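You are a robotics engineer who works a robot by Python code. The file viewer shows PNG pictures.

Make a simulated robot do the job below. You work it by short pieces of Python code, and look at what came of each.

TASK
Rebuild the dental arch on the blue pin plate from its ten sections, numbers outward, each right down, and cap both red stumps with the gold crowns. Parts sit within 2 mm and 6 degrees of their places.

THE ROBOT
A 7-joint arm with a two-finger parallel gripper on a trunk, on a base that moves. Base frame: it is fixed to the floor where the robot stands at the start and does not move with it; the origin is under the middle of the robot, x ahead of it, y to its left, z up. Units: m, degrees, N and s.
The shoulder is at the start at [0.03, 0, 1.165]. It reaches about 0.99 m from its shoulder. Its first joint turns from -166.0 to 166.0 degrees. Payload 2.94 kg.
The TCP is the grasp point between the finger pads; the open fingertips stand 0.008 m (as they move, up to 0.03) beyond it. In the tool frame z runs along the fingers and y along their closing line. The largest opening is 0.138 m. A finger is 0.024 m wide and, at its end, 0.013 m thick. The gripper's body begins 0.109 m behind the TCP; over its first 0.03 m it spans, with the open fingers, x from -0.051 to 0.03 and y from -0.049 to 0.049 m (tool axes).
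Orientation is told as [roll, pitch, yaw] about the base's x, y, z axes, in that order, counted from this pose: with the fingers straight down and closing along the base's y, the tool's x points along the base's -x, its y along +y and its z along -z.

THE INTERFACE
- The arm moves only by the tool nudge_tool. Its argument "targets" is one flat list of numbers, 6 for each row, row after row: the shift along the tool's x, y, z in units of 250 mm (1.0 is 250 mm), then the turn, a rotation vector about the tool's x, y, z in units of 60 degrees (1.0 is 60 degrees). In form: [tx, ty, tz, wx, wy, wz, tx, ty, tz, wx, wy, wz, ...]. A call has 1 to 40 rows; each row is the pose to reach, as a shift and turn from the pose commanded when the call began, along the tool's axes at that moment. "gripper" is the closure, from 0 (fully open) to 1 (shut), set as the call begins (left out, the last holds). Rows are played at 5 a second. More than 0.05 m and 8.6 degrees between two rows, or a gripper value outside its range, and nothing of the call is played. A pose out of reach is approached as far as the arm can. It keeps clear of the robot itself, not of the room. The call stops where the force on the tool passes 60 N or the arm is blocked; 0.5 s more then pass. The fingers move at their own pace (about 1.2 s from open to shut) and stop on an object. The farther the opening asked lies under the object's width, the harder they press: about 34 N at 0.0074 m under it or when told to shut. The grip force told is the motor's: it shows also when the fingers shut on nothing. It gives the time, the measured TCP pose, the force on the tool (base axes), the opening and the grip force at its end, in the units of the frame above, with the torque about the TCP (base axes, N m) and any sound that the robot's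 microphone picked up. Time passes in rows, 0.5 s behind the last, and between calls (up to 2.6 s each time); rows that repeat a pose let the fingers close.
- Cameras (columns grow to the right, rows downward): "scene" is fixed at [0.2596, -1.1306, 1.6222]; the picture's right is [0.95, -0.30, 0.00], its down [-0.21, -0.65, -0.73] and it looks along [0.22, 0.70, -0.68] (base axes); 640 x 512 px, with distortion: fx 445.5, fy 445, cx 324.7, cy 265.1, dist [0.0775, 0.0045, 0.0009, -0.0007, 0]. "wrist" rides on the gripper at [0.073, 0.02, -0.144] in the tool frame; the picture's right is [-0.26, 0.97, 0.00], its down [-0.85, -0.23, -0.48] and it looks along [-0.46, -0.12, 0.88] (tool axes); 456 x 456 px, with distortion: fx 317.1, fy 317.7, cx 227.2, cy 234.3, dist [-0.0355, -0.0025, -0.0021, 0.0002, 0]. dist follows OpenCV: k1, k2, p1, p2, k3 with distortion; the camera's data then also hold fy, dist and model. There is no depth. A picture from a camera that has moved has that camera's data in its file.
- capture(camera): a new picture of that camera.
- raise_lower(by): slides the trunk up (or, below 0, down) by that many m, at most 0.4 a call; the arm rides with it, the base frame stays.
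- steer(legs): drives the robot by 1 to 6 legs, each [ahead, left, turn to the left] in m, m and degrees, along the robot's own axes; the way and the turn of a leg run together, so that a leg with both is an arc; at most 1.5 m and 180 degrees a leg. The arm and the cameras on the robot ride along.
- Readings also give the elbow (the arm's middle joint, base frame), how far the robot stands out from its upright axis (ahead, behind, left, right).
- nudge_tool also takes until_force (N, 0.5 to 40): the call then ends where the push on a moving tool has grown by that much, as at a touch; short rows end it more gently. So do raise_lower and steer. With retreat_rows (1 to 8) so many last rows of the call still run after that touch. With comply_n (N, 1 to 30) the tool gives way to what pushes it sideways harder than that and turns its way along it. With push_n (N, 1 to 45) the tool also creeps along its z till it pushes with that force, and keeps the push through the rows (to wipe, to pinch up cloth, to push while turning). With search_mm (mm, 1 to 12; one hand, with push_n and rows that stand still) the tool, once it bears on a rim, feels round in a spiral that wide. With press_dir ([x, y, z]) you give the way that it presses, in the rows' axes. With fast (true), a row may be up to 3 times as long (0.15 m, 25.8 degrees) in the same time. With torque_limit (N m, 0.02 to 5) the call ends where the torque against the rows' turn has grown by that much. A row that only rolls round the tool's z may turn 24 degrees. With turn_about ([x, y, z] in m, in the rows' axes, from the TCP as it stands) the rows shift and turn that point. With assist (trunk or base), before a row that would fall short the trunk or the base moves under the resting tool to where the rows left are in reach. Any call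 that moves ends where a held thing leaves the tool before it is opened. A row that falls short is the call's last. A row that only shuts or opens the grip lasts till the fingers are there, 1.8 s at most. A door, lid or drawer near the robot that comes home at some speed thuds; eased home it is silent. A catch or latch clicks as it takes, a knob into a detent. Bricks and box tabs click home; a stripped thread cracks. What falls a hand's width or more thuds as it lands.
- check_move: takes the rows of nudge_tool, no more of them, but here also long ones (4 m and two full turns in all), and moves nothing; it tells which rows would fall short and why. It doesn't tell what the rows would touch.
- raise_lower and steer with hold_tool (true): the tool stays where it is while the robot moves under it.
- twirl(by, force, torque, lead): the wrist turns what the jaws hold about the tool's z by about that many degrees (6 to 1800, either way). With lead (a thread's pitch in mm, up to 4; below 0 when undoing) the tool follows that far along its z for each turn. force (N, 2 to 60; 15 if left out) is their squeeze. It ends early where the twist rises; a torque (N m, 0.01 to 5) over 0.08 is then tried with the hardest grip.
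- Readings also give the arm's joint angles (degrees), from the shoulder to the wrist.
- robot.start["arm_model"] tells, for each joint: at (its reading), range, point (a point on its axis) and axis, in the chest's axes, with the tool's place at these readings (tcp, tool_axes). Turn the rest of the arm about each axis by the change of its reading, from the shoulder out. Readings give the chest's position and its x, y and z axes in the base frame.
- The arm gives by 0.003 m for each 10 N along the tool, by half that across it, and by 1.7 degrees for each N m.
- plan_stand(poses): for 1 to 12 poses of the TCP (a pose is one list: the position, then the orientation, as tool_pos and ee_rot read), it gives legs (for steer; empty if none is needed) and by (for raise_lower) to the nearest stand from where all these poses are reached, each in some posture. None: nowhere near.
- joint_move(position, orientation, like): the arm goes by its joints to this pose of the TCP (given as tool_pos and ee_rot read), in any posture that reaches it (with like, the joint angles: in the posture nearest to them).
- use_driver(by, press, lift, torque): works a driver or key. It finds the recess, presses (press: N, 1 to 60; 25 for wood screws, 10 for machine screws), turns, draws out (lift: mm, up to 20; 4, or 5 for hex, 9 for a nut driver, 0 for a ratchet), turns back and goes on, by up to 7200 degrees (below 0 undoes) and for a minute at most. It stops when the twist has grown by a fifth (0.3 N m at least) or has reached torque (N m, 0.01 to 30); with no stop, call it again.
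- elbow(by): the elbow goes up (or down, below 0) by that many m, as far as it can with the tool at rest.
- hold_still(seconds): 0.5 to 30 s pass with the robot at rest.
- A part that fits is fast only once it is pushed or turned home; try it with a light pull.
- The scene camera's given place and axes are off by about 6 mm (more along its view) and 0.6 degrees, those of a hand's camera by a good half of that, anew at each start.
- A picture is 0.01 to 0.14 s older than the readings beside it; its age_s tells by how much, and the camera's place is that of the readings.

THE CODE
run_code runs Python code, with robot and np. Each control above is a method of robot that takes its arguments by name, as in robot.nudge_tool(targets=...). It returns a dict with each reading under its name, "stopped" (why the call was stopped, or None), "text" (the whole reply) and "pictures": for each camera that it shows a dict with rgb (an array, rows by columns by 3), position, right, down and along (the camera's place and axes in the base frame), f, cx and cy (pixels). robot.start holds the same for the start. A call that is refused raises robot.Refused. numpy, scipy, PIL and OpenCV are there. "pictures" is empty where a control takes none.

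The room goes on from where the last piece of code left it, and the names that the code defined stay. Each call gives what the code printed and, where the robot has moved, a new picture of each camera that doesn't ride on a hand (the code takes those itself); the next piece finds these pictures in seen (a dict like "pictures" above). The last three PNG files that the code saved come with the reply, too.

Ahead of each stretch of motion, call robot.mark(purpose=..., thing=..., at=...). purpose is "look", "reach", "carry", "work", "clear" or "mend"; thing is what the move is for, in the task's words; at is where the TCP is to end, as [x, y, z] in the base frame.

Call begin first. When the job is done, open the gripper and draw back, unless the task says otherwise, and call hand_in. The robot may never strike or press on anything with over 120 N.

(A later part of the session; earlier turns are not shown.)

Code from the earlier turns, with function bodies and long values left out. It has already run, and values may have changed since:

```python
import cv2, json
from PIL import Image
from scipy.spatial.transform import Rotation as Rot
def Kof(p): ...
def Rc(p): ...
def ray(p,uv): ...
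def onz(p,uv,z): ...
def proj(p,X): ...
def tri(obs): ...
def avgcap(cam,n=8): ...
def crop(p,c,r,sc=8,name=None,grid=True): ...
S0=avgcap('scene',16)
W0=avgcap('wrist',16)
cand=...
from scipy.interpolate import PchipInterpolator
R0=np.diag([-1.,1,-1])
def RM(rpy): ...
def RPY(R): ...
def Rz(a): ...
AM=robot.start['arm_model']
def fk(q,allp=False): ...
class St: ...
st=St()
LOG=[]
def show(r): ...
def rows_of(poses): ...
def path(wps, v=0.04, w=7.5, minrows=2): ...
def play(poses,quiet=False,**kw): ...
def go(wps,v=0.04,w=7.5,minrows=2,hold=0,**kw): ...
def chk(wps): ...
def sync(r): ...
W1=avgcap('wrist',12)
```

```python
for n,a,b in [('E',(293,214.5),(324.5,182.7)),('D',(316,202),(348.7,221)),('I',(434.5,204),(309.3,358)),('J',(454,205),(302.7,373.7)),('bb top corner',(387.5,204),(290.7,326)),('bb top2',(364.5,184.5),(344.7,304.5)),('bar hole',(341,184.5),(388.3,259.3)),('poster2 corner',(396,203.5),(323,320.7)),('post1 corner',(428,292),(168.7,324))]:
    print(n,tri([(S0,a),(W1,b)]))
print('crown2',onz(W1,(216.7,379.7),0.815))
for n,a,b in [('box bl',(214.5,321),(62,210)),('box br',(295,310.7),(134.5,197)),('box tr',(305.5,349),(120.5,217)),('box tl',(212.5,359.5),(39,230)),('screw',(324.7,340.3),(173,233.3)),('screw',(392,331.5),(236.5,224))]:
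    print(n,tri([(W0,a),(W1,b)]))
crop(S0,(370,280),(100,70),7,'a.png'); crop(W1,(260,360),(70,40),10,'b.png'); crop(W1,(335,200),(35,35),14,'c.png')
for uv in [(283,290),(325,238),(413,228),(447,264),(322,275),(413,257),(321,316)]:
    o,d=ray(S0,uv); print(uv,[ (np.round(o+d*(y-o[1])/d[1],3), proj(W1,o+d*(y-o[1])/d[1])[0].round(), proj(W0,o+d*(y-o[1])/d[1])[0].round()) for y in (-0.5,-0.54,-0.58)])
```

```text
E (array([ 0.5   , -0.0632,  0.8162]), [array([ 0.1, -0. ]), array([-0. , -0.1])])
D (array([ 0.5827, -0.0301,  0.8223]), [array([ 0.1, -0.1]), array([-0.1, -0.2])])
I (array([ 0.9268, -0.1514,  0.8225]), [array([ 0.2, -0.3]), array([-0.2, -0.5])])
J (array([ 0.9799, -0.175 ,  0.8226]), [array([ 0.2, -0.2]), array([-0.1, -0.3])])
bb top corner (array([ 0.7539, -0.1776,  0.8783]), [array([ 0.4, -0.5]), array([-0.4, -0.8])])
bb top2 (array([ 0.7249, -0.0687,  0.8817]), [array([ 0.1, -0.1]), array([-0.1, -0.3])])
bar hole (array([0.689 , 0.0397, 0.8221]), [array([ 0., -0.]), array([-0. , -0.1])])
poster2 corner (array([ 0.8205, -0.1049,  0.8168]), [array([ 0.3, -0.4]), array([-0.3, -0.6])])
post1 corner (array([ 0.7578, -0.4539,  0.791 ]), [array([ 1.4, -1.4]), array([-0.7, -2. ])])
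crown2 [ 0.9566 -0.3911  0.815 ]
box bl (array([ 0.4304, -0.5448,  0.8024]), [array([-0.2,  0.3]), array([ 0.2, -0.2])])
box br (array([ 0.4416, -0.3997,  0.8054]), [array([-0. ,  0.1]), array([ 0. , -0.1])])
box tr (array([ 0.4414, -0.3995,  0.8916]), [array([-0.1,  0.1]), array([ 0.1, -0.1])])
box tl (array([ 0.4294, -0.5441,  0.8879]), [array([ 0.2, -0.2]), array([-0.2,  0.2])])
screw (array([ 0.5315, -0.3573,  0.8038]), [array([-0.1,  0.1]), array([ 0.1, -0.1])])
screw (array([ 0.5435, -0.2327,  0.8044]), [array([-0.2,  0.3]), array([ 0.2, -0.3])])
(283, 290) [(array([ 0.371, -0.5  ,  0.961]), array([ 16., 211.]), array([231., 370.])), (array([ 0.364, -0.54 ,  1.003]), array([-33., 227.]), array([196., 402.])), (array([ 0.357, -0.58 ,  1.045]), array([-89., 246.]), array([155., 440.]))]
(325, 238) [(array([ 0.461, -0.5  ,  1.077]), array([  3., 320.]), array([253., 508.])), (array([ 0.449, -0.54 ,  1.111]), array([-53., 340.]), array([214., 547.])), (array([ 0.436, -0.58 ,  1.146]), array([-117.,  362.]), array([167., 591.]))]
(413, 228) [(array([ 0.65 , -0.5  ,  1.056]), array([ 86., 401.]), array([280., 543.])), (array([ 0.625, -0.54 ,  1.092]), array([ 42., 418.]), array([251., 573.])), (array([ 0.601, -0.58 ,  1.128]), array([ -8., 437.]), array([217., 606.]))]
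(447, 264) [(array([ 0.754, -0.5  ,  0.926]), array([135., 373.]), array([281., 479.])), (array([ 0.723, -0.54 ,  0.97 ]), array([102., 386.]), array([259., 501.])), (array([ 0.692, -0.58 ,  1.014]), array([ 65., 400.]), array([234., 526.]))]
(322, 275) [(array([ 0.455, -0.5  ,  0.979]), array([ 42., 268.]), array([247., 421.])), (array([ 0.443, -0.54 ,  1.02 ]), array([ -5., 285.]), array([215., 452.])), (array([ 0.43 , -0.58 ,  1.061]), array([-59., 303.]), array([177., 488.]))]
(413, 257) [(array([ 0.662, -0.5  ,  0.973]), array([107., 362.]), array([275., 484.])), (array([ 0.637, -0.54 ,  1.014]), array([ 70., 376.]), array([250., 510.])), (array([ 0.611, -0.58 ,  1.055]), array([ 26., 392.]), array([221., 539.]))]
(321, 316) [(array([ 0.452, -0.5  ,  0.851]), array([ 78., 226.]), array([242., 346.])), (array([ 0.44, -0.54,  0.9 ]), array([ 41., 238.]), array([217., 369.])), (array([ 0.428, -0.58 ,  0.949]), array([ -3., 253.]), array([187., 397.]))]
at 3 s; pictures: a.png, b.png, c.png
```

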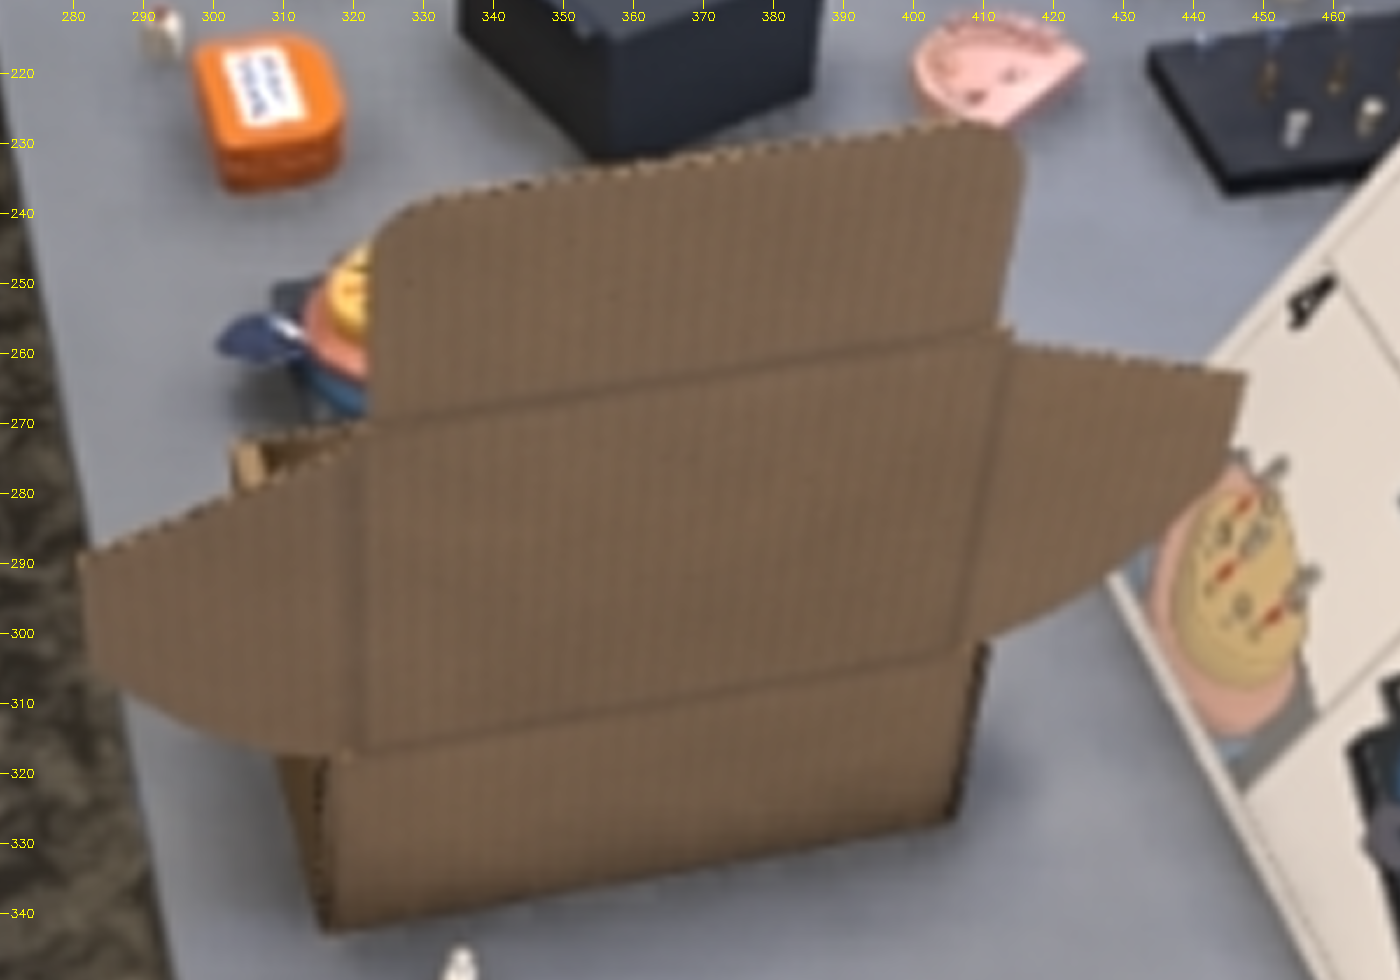

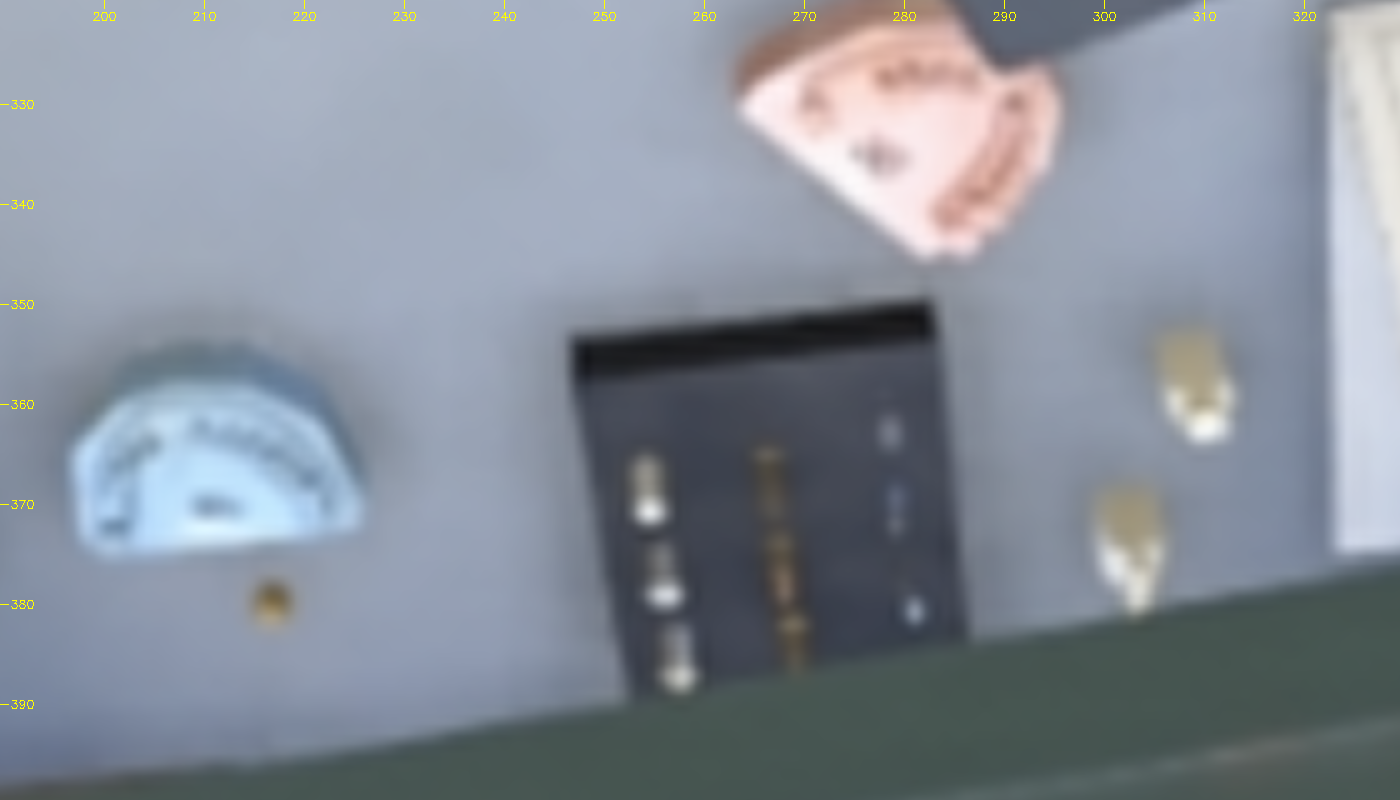

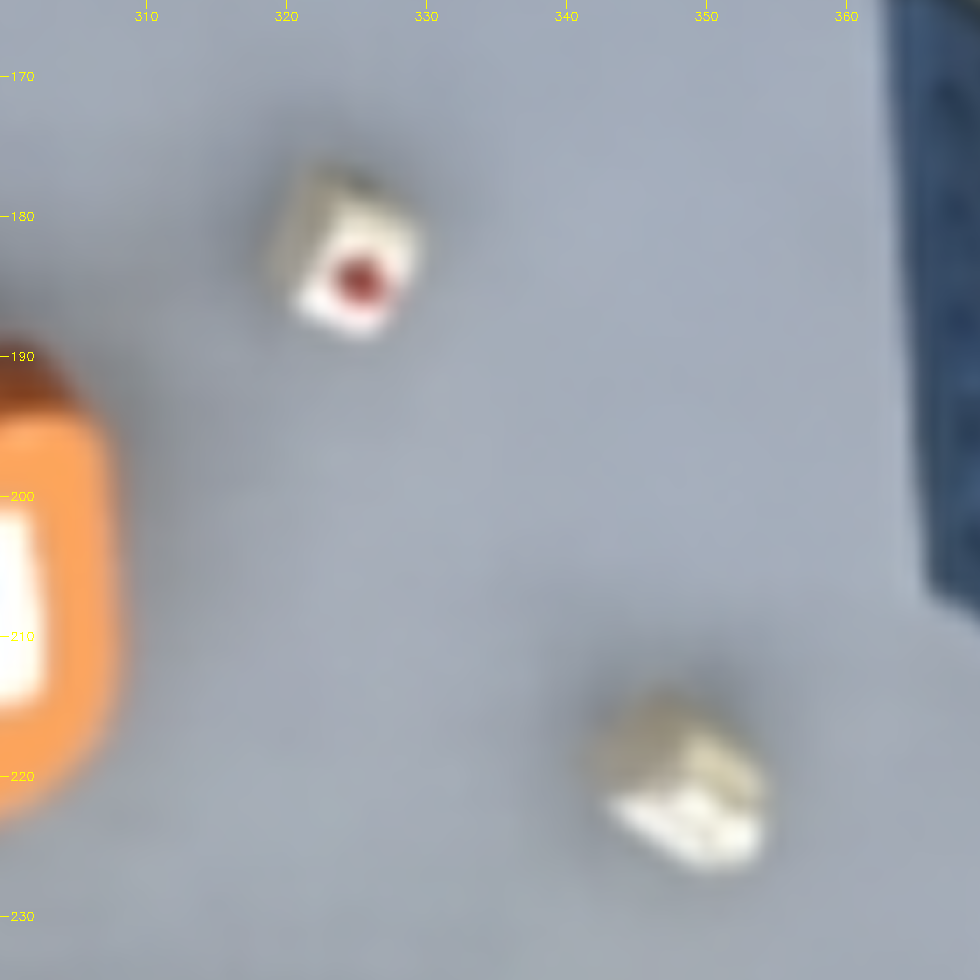

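```python
robot.mark(purpose='reach',thing='arch section next to the blue pin plate',at=[0.42,-0.76,0.93])
r=robot.steer(legs=[[0.04,-0.58,0]]); sync(r)
W2=avgcap('wrist',12); crop(W2,(228,228),228,3,'w.png')
```

```text
t 8.3 stop None pos [0.387, -0.7813, 1.2008] rot [-0.1, 0.0, -0.4] F [0.7, 0.7, 0.0] T [0.0, 0.0, 0.02] w 0.138 gf 0.1 q [59.0, -0.8, 26.9, 104.8, 0.4, 76.0, -32.2] base [0.0382, -0.5804, -0.2] chest [0.0373, -0.5809, 1.1647]
at 8 s; pictures: scene, w.png
```

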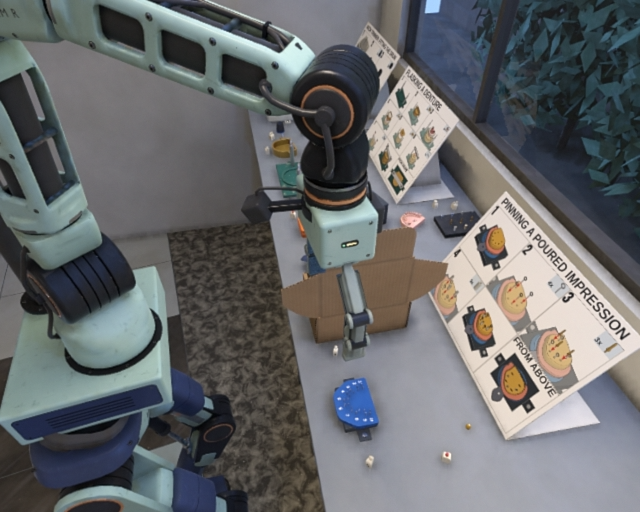

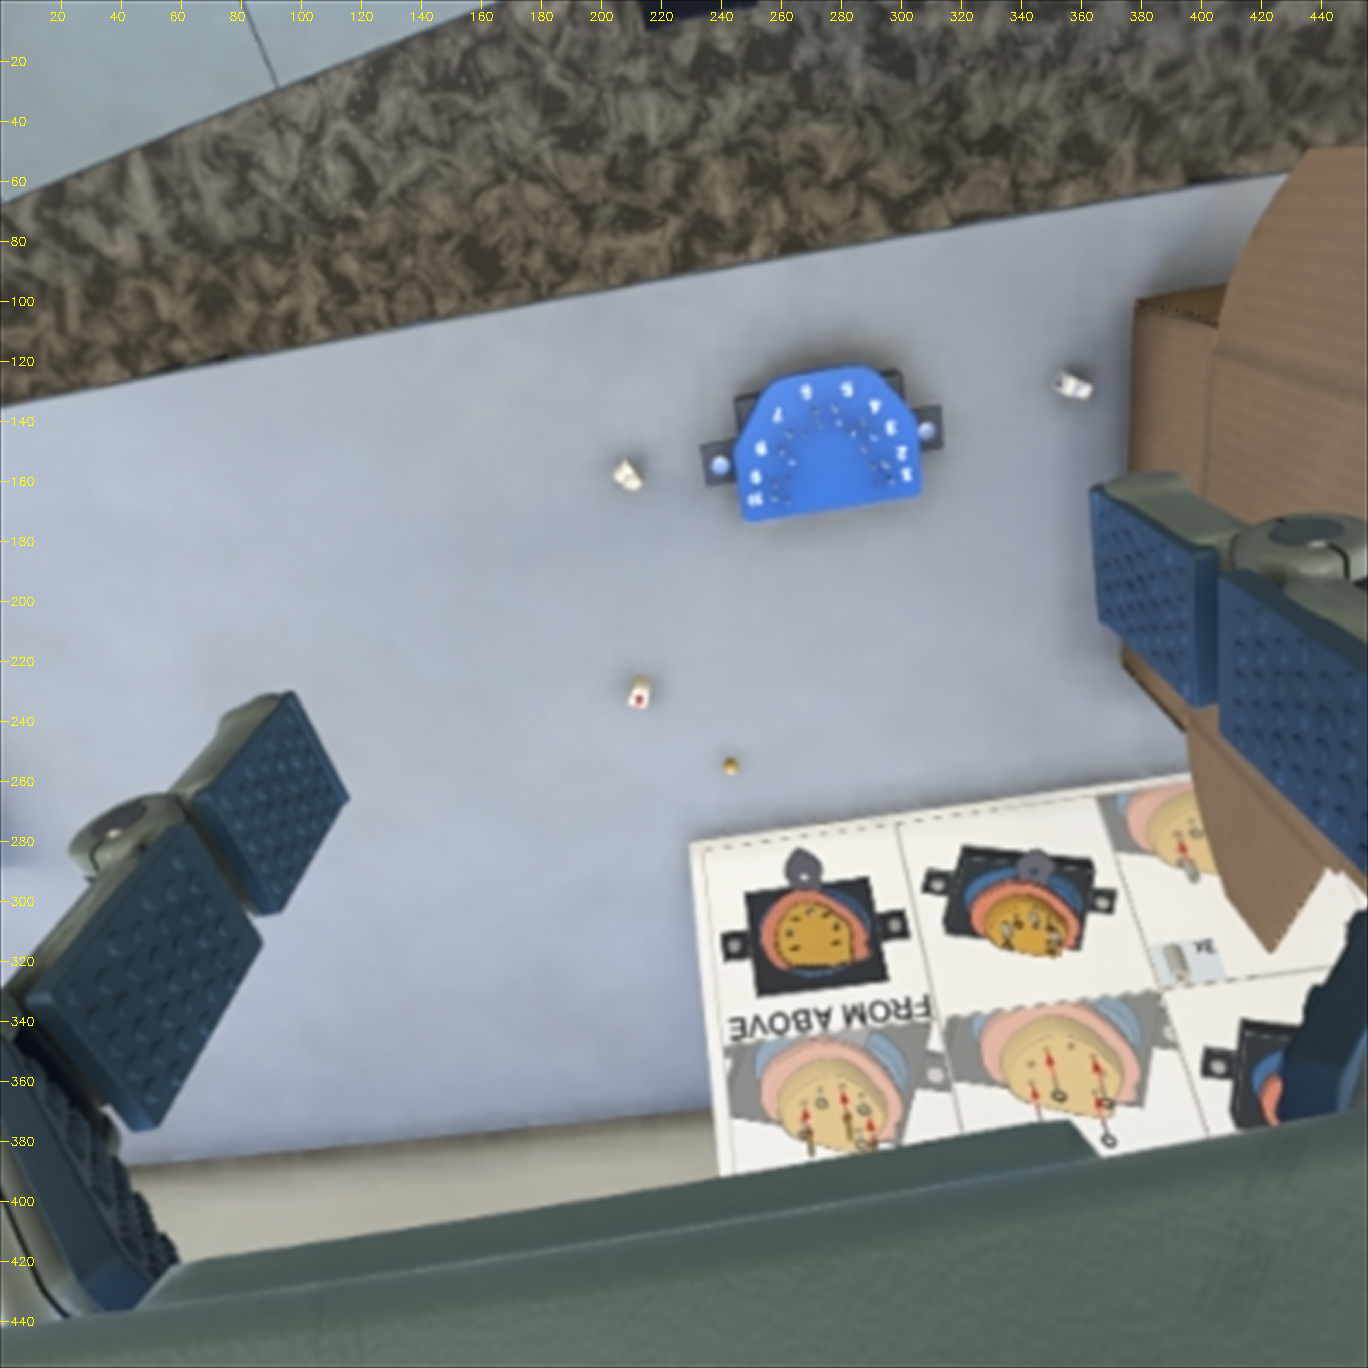

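```python
robot.mark(purpose='reach',thing='arch section next to the blue pin plate',at=[0.435,-0.745,0.875])
go([((0.435,-0.745,0.875),(0,0,0))])
W3=avgcap('wrist',16); crop(W3,(228,228),228,3,'w.png')
c=proj(W3,(0.45,-0.718,0.83))[0]; crop(W3,c,(90,75),8,'a.png')
c=proj(W3,(0.442,-0.821,0.812))[0]; crop(W3,c,25,16,'b.png')
```

```text
t 10.9 stop None pos [0.4355, -0.7468, 0.8751] rot [0.0, -0.1, 0.1] F [1.3, -0.8, 0.3] T [-0.02, 0.01, 0.02] w 0.138 gf 0.0 q [39.8, 34.1, 18.4, 122.3, -23.0, 26.7, -4.0] base [0.0382, -0.5806, -0.2] chest [0.0371, -0.5812, 1.1651]
   > joints allow a turn about the tool's z of: [250.0, -200.0]
   meas-cmd mm [ 0.5 -1.8  0.1]
at 11 s; pictures: scene, w.png, a.png, b.png
```

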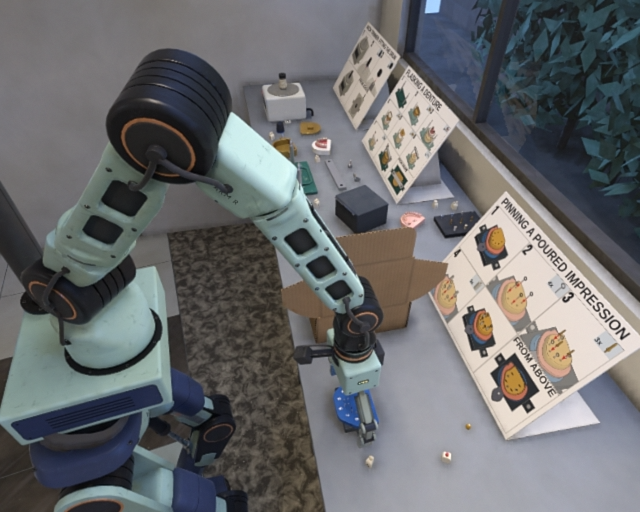

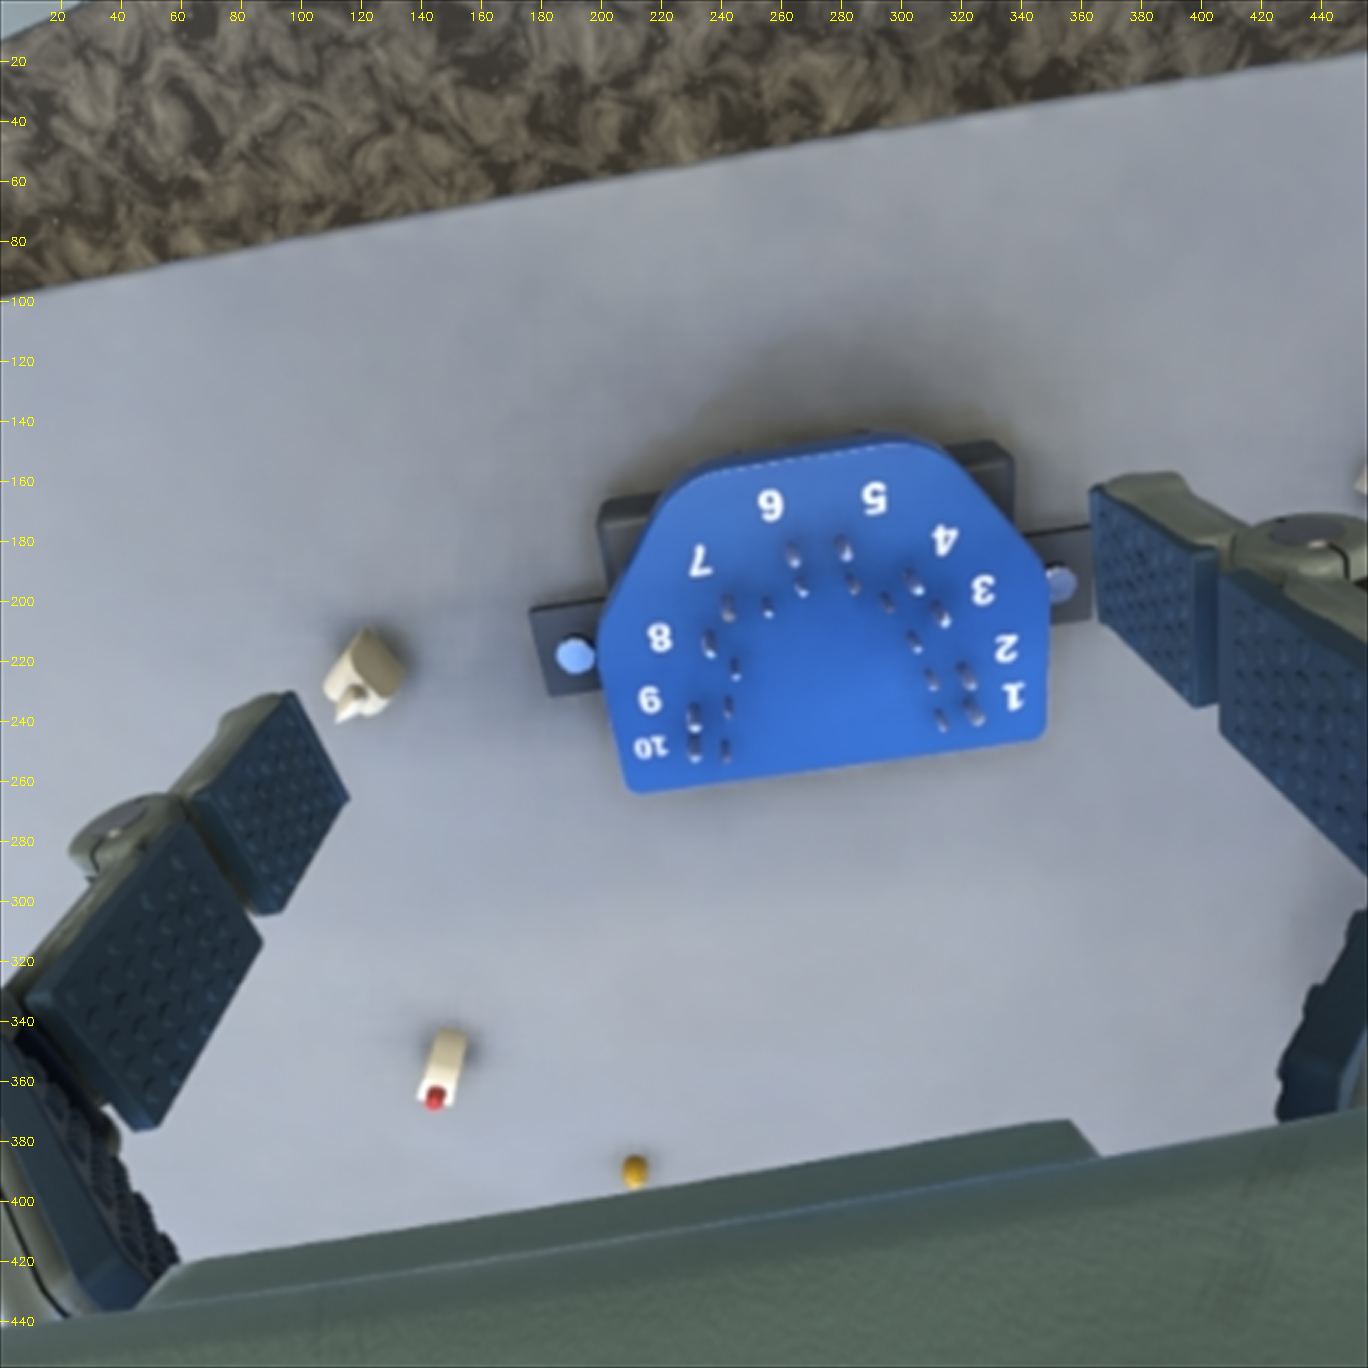

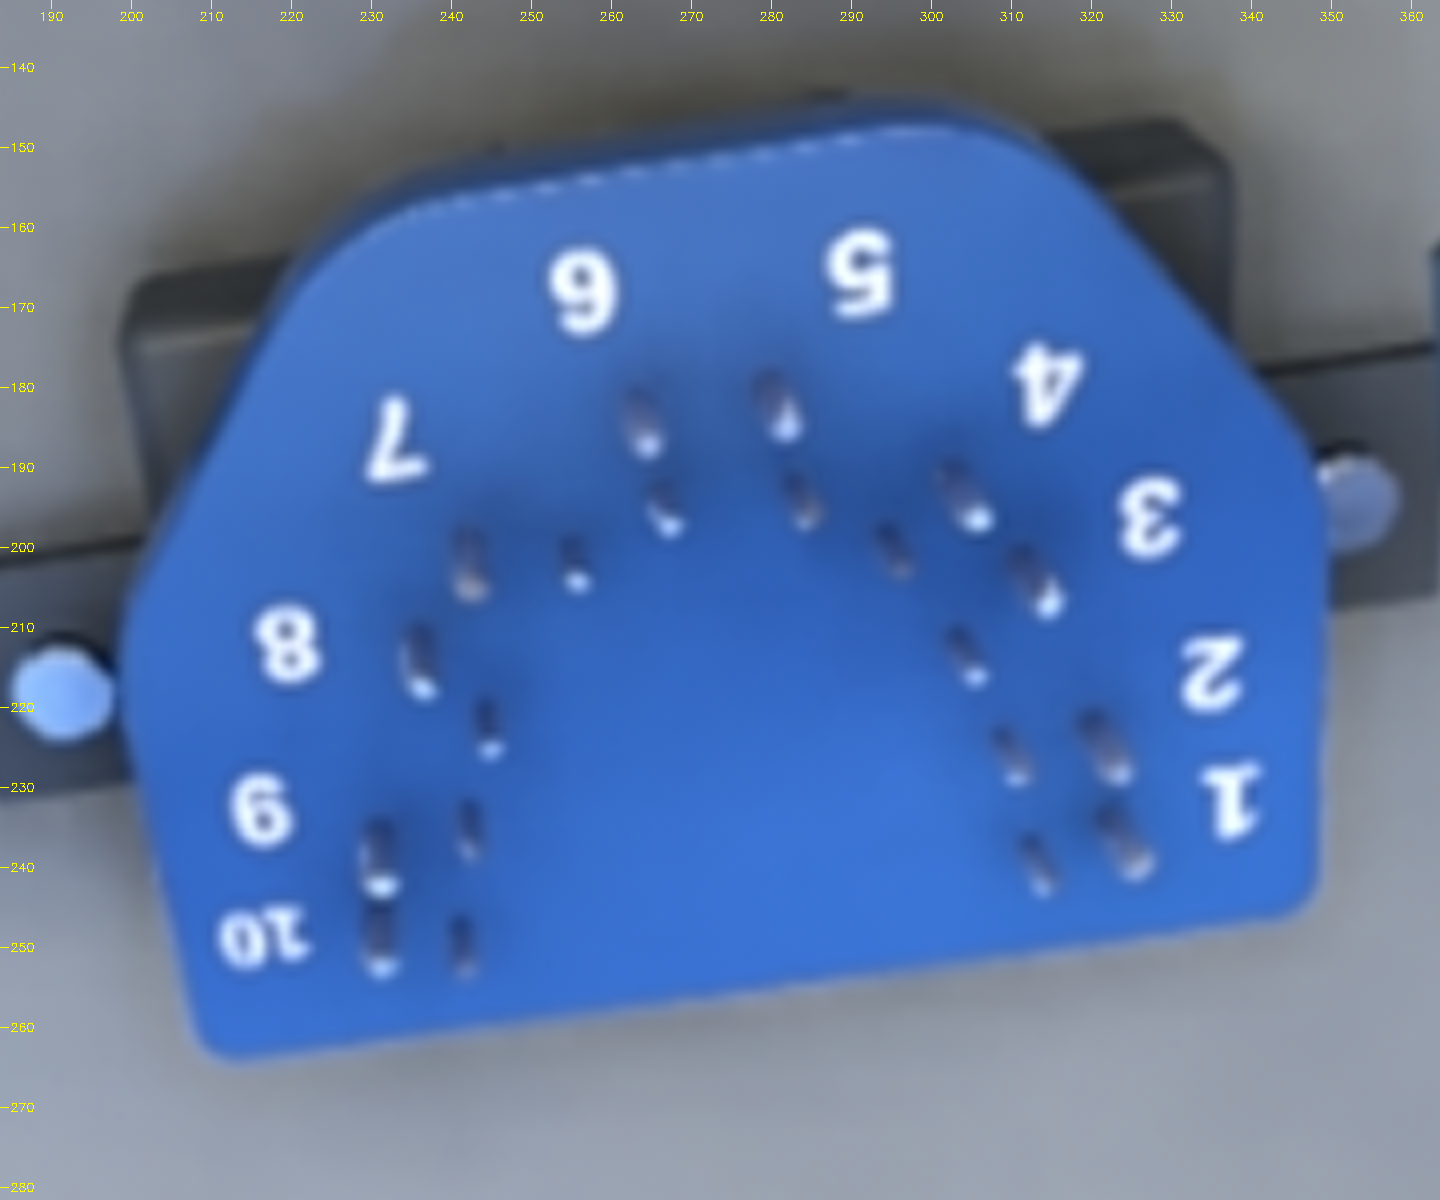

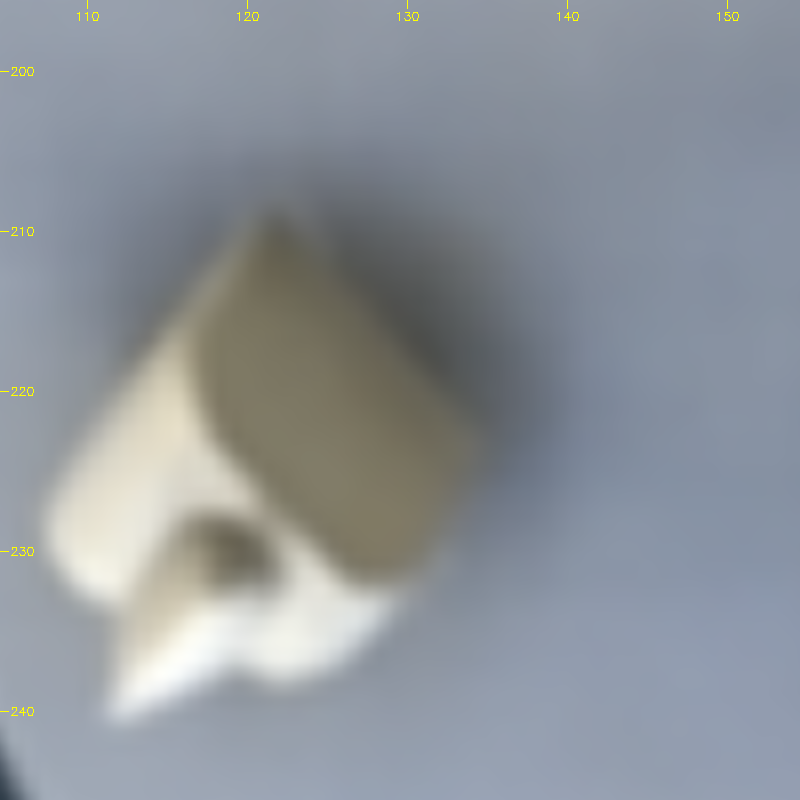

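```python
def white_centroid(p,c,r):
    im=p['rgb'].astype(float); x0,y0=int(round(c[0])),int(round(c[1]))
    for it in range(3):
        yy,xx=np.mgrid[y0-r-1:y0+r+2,x0-r-1:x0+r+2]
        m=(xx-c[0])**2+(yy-c[1])**2<=r*r
        v=im[yy,xx,0]; bg=np.percentile(v[m],25); wv=np.clip(v-bg-15,0,None)*m
        c=np.array([(wv*xx).sum(),(wv*yy).sum()])/wv.sum(); x0,y0=int(round(c[0])),int(round(c[1]))
    return c
n3=[(337.5,231.5),(335,215.7),(327.3,196.2),(314.2,179.5),(291,165.7),(256.5,168),(232.7,187.5),(219.7,212),(216.3,233),(216.5,248.8)]
n3=np.array([white_centroid(W3,c,8) for c in n3])
n2=[(302,157.5),(300.3,150.7),(297,142.3),(291.7,135.3),(282,129.3),(268.5,130.5),(259,138),(253.3,149),(251.7,158.7),(251.3,166)]
n2=np.array([white_centroid(W2,c,4) for c in n2])
for a,b in zip(n2,n3): print(b,tri([(W2,a),(W3,b)]))
print(tri([(W0,(152,364.3)),(W3,n3[0])]),tri([(W0,(109.8,368.7)),(W3,n3[9])]),tri([(W0,(128.8,347)),(W3,n3[4])]))
def rect(p,c,half,z,res=0.0001,yaw=0):
    n=int(2*half/res); g=(np.arange(n)-n/2)*res
    U,V=np.meshgrid(g,g)  # picture right = -y, up = +x
    X=np.stack([-V,-U,0*U],-1).reshape(-1,3)@Rz(yaw).T+np.array([c[0],c[1],z])
    uv=fproj(p,X).reshape(n,n,2).astype(np.float32)
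    return cv2.remap(p['rgb'],uv[...,0],uv[...,1],cv2.INTER_CUBIC)
def fproj(p,X):
    c=(np.atleast_2d(X)-p['position'])@Rc(p); x=c[:,0]/c[:,2];y=c[:,1]/c[:,2]
    k1,k2,p1,p2,k3=p['dist']; r2=x*x+y*y; f=1+k1*r2+k2*r2*r2
    return np.stack([p['f']*(x*f+2*p1*x*y+p2*(r2+2*x*x))+p['cx'],p['fy']*(y*f+p1*(r2+2*y*y)+2*p2*x*y)+p['cy']],-1)
Image.fromarray(rect(W3,(0.45,-0.72),0.06,0.829)).save('a.png')
# fingertip corners in the tool frame, open
for uv,y in [((363.3,161.7),0.069),((366,207),0.069),((97.7,230.3),-0.069),((116.3,265.7),-0.069),((403,182),0.069),((398,235),0.069)]:
    o,d=ray(W3,uv); R=RM(st.r['ee_rot']); o=R.T@(o-st.r['tool_pos']); d=R.T@d; print(o,o+d*(y-o[1])/d[1])
```

```text
[337.4046 231.3328] (array([ 0.4798, -0.6804,  0.8292]), [array([ 0.4, -0.2]), array([-1. ,  0.5])])
[334.934 215.657] (array([ 0.467 , -0.6811,  0.8302]), [array([ 0.4, -0.3]), array([-1. ,  0.5])])
[327.0087 196.1245] (array([ 0.4526, -0.6843,  0.8286]), [array([ 0.5, -0.3]), array([-1.2,  0.7])])
[314.264  179.2424] (array([ 0.4393, -0.6905,  0.8278]), [array([ 0.4, -0.2]), array([-0.9,  0.5])])
[291.1616 165.4685] (array([ 0.4283, -0.7025,  0.8228]), [array([ 0.4, -0.1]), array([-1. ,  0.3])])
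[256.5855 167.7308] (array([ 0.4247, -0.7238,  0.8198]), [array([0.3, 0.1]), array([-0.8, -0.2])])
[232.573  187.2857] (array([ 0.432 , -0.7417,  0.8239]), [array([0.2, 0.1]), array([-0.6, -0.3])])
[219.563  212.0197] (array([ 0.4465, -0.7544,  0.8245]), [array([0.2, 0.1]), array([-0.4, -0.2])])
[216.0509 232.8364] (array([ 0.4606, -0.7609,  0.8258]), [array([0.2, 0.1]), array([-0.4, -0.2])])
[216.1334 248.5722] (array([ 0.4727, -0.7642,  0.8261]), [array([0.1, 0. ]), array([-0.3, -0.1])])
(array([ 0.4793, -0.6799,  0.8298]), [array([-0., -0.]), array([0., 0.])]) (array([ 0.4712, -0.7633,  0.8293]), [array([-0.1, -0.1]), array([0.2, 0.2])]) (array([ 0.4257, -0.7029,  0.83  ]), [array([0.1, 0.1]), array([-0.3, -0.3])])
[ 0.0729  0.0204 -0.1447] [ 0.0202  0.069  -0.0065]
[ 0.0729  0.0204 -0.1447] [-0.0027  0.069  -0.0059]
[ 0.0729  0.0204 -0.1447] [ 0.014  -0.069   0.0086]
[ 0.0729  0.0204 -0.1447] [-0.0102 -0.069   0.0087]
[ 0.0729  0.0204 -0.1447] [ 0.0234  0.069  -0.0428]
[ 0.0729  0.0204 -0.1447] [-0.0002  0.069  -0.0385]
at 11 s; pictures: a.png
```

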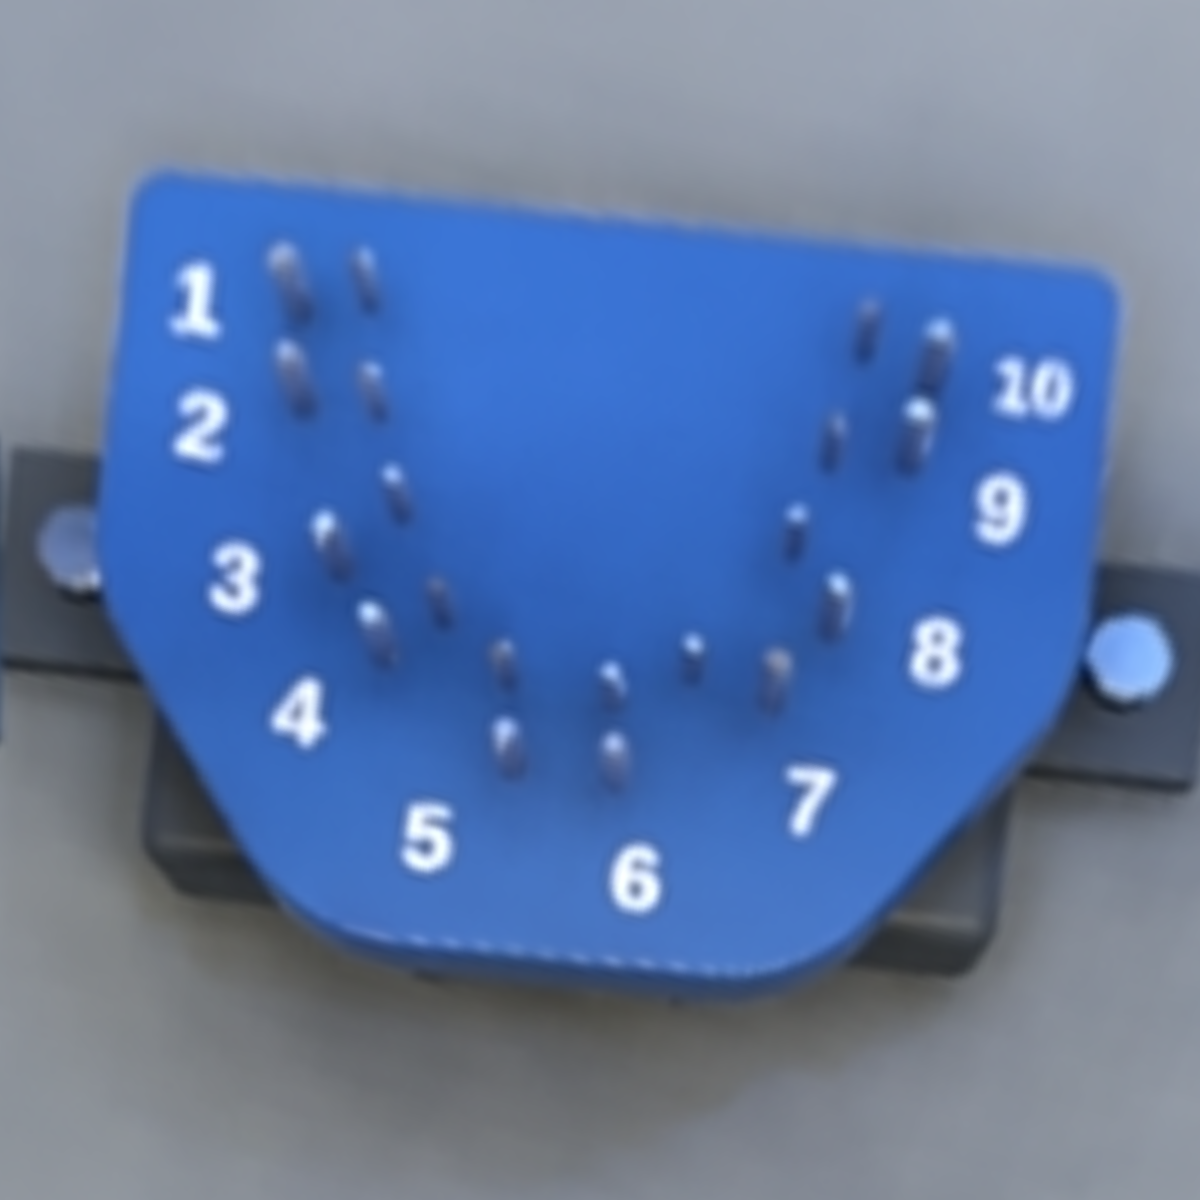

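```python
ZP=0.8295; ZB=0.80
pb={1:((300,308),(369,298)),2:((303,405),(377,410)),3:((340,567),(401,510)),4:((383,655),(442,617)),5:((511,765),(505,680)),6:((615,778),(613,702)),7:((772,700),(692,675)),8:((832,628),(793,550)),9:((910,460),(830,460)),10:((930,385),(864,350))}
for uv in [(122,208.7),(135,223)]: print(onz(W3,uv,ZB))
for z in (0.812,0.816,0.82):
    print(z,[onz(W3,uv,z) for uv in [(117.5,222),(127,232),(122,238),(110,232.5)]])
print(tri([(W3,(111.5,240.5)),(W0,(73,365))]))
crop(W0,(75,359),14,24,'a.png'); 
a=np.hstack([crop(W2,(209,158),12,20),crop(W2,(357,128),12,20),crop(W2,(213,231),12,20)]); b=np.hstack([crop(W0,(75,359),12,20),crop(W0,(200,342),12,20),crop(W3,(147,356),16,15)])
Image.fromarray(np.vstack([a,b])).save('a.png')
a=np.vstack([np.hstack([crop(S0,cand[k],10,14) for k in ks]) for ks in ('ABCDE','FGHIJ')]); Image.fromarray(a).save('b.png')
```

```text
[ 0.4354 -0.8283  0.8   ]
[ 0.4492 -0.8235  0.8   ]
0.812 [array([ 0.4403, -0.8303,  0.812 ]), array([ 0.4498, -0.8269,  0.812 ]), array([ 0.4535, -0.8326,  0.812 ]), array([ 0.4469, -0.8394,  0.812 ])]
0.816 [array([ 0.4388, -0.8283,  0.816 ]), array([ 0.4481, -0.825 ,  0.816 ]), array([ 0.4518, -0.8306,  0.816 ]), array([ 0.4452, -0.8372,  0.816 ])]
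0.82 [array([ 0.4373, -0.8263,  0.82  ]), array([ 0.4464, -0.823 ,  0.82  ]), array([ 0.45  , -0.8286,  0.82  ]), array([ 0.4436, -0.8351,  0.82  ])]
(array([ 0.4484, -0.833 ,  0.825 ]), [array([1.7, 0.5]), array([-0.7, -0.1])])
at 11 s; pictures: a.png, b.png
```

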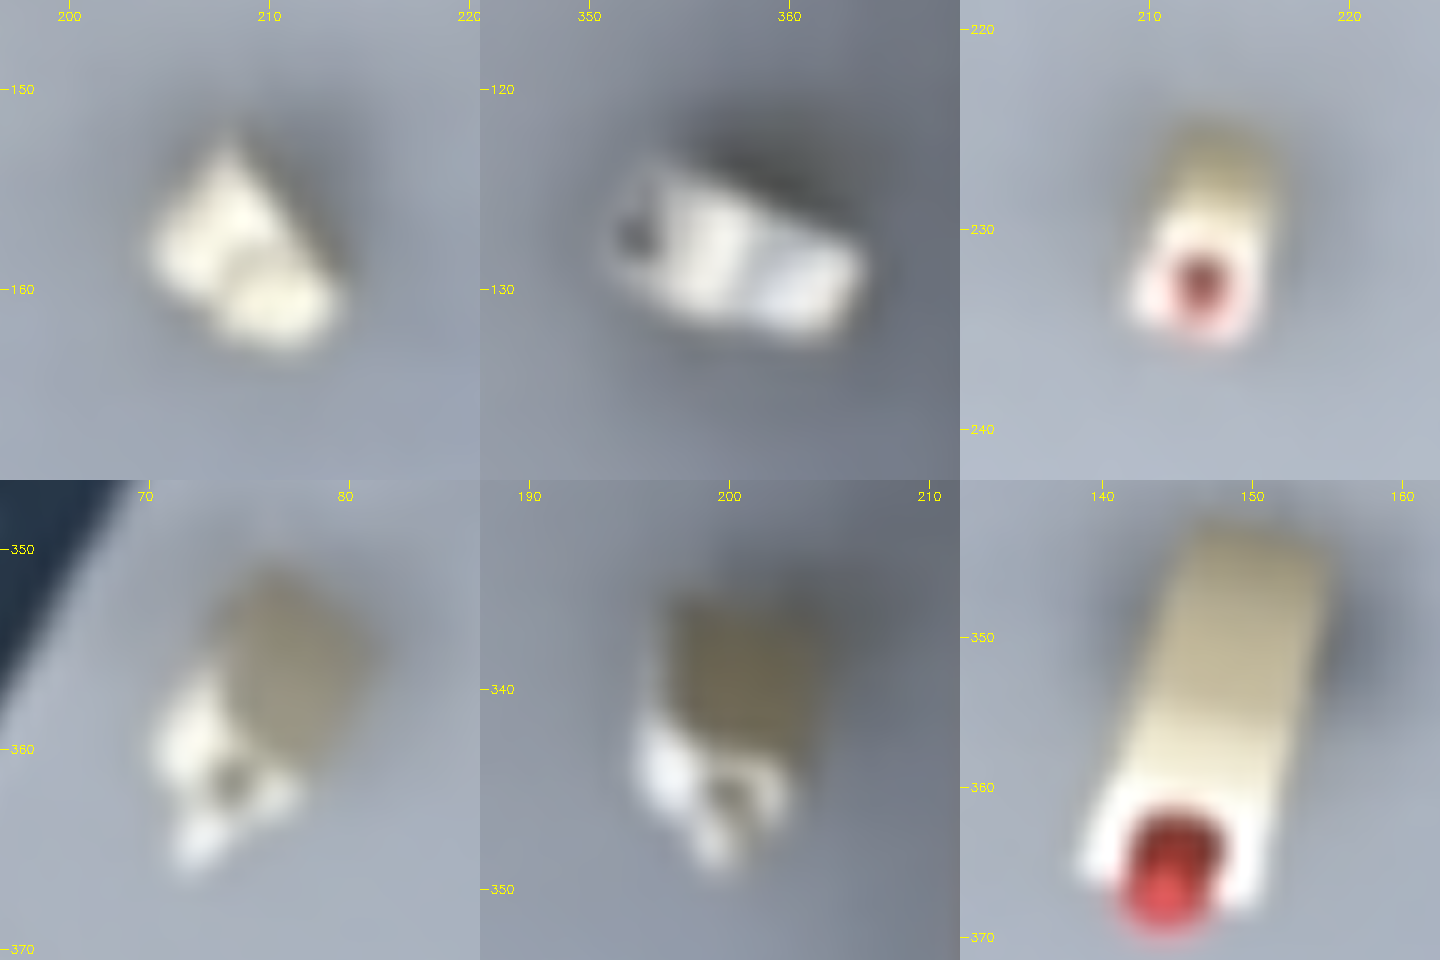

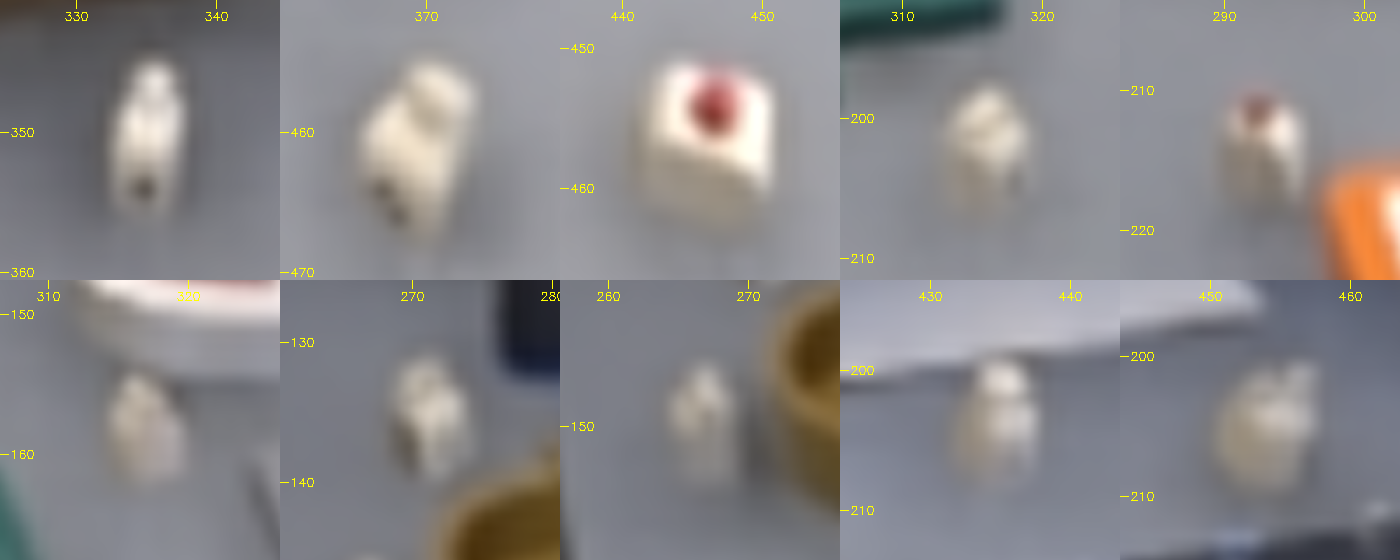

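```python
def G(wd): return float(np.clip(1-wd/0.138,0,1))
VIEWS={}
def snap(name,n=12):
    p=avgcap('wrist',n); p['r']={k:v for k,v in st.r.items() if k not in('pictures','text','arm_model')}; p['cmd']=(st.p.copy(),st.R.copy()); VIEWS[name]=p; return p
W0['r']={k:v for k,v in robot.start.items() if k not in('pictures','text','arm_model')}; W1['r']=LOG[0][2]; W3['r']=LOG[1][2]; W2['r']={'tool_pos':[0.387,-0.7813,1.2008],'ee_rot':[-0.1,0,-0.4],'gripper_width':0.138}
VIEWS.update(W0=W0,W1=W1,W2=W2,W3=W3)
def viewpos(X,rpy,off=(-0.02,-0.006,0.055)): return np.array(X)-RM(rpy)@np.array(off)
rpy=(0,-28,52); p=viewpos((0.446,-0.831,0.812),rpy); print(p)
robot.mark(purpose='reach',thing='arch section next to the blue pin plate',at=[0.446,-0.831,0.84])
go([((0.425,-0.81,0.882),(0,-16,32)),(p,rpy)],gripper=G(0.06))
V=snap('B1'); crop(V,(228,228),228,3,'w.png'); crop(V,proj(V,(0.446,-0.831,0.812))[0],28,16,'a.png')
```

```text
[ 0.4145 -0.8616  0.8512]
t 13.3 stop None pos [0.4153, -0.8638, 0.8521] rot [0.1, -28.3, 51.9] F [0.0, 0.6, -0.3] T [0.0, 0.03, 0.01] w 0.0599 gf 0.0 q [95.1, 63.4, 53.2, 108.0, -31.7, 39.4, -83.8] base [0.0382, -0.5806, -0.2] chest [0.037, -0.5813, 1.1647]
   > joints allow a turn about the tool's z of: [330.0, -110.0]
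   meas-cmd mm [ 0.8 -2.2  0.9]
at 13 s; pictures: scene, w.png, a.png
```

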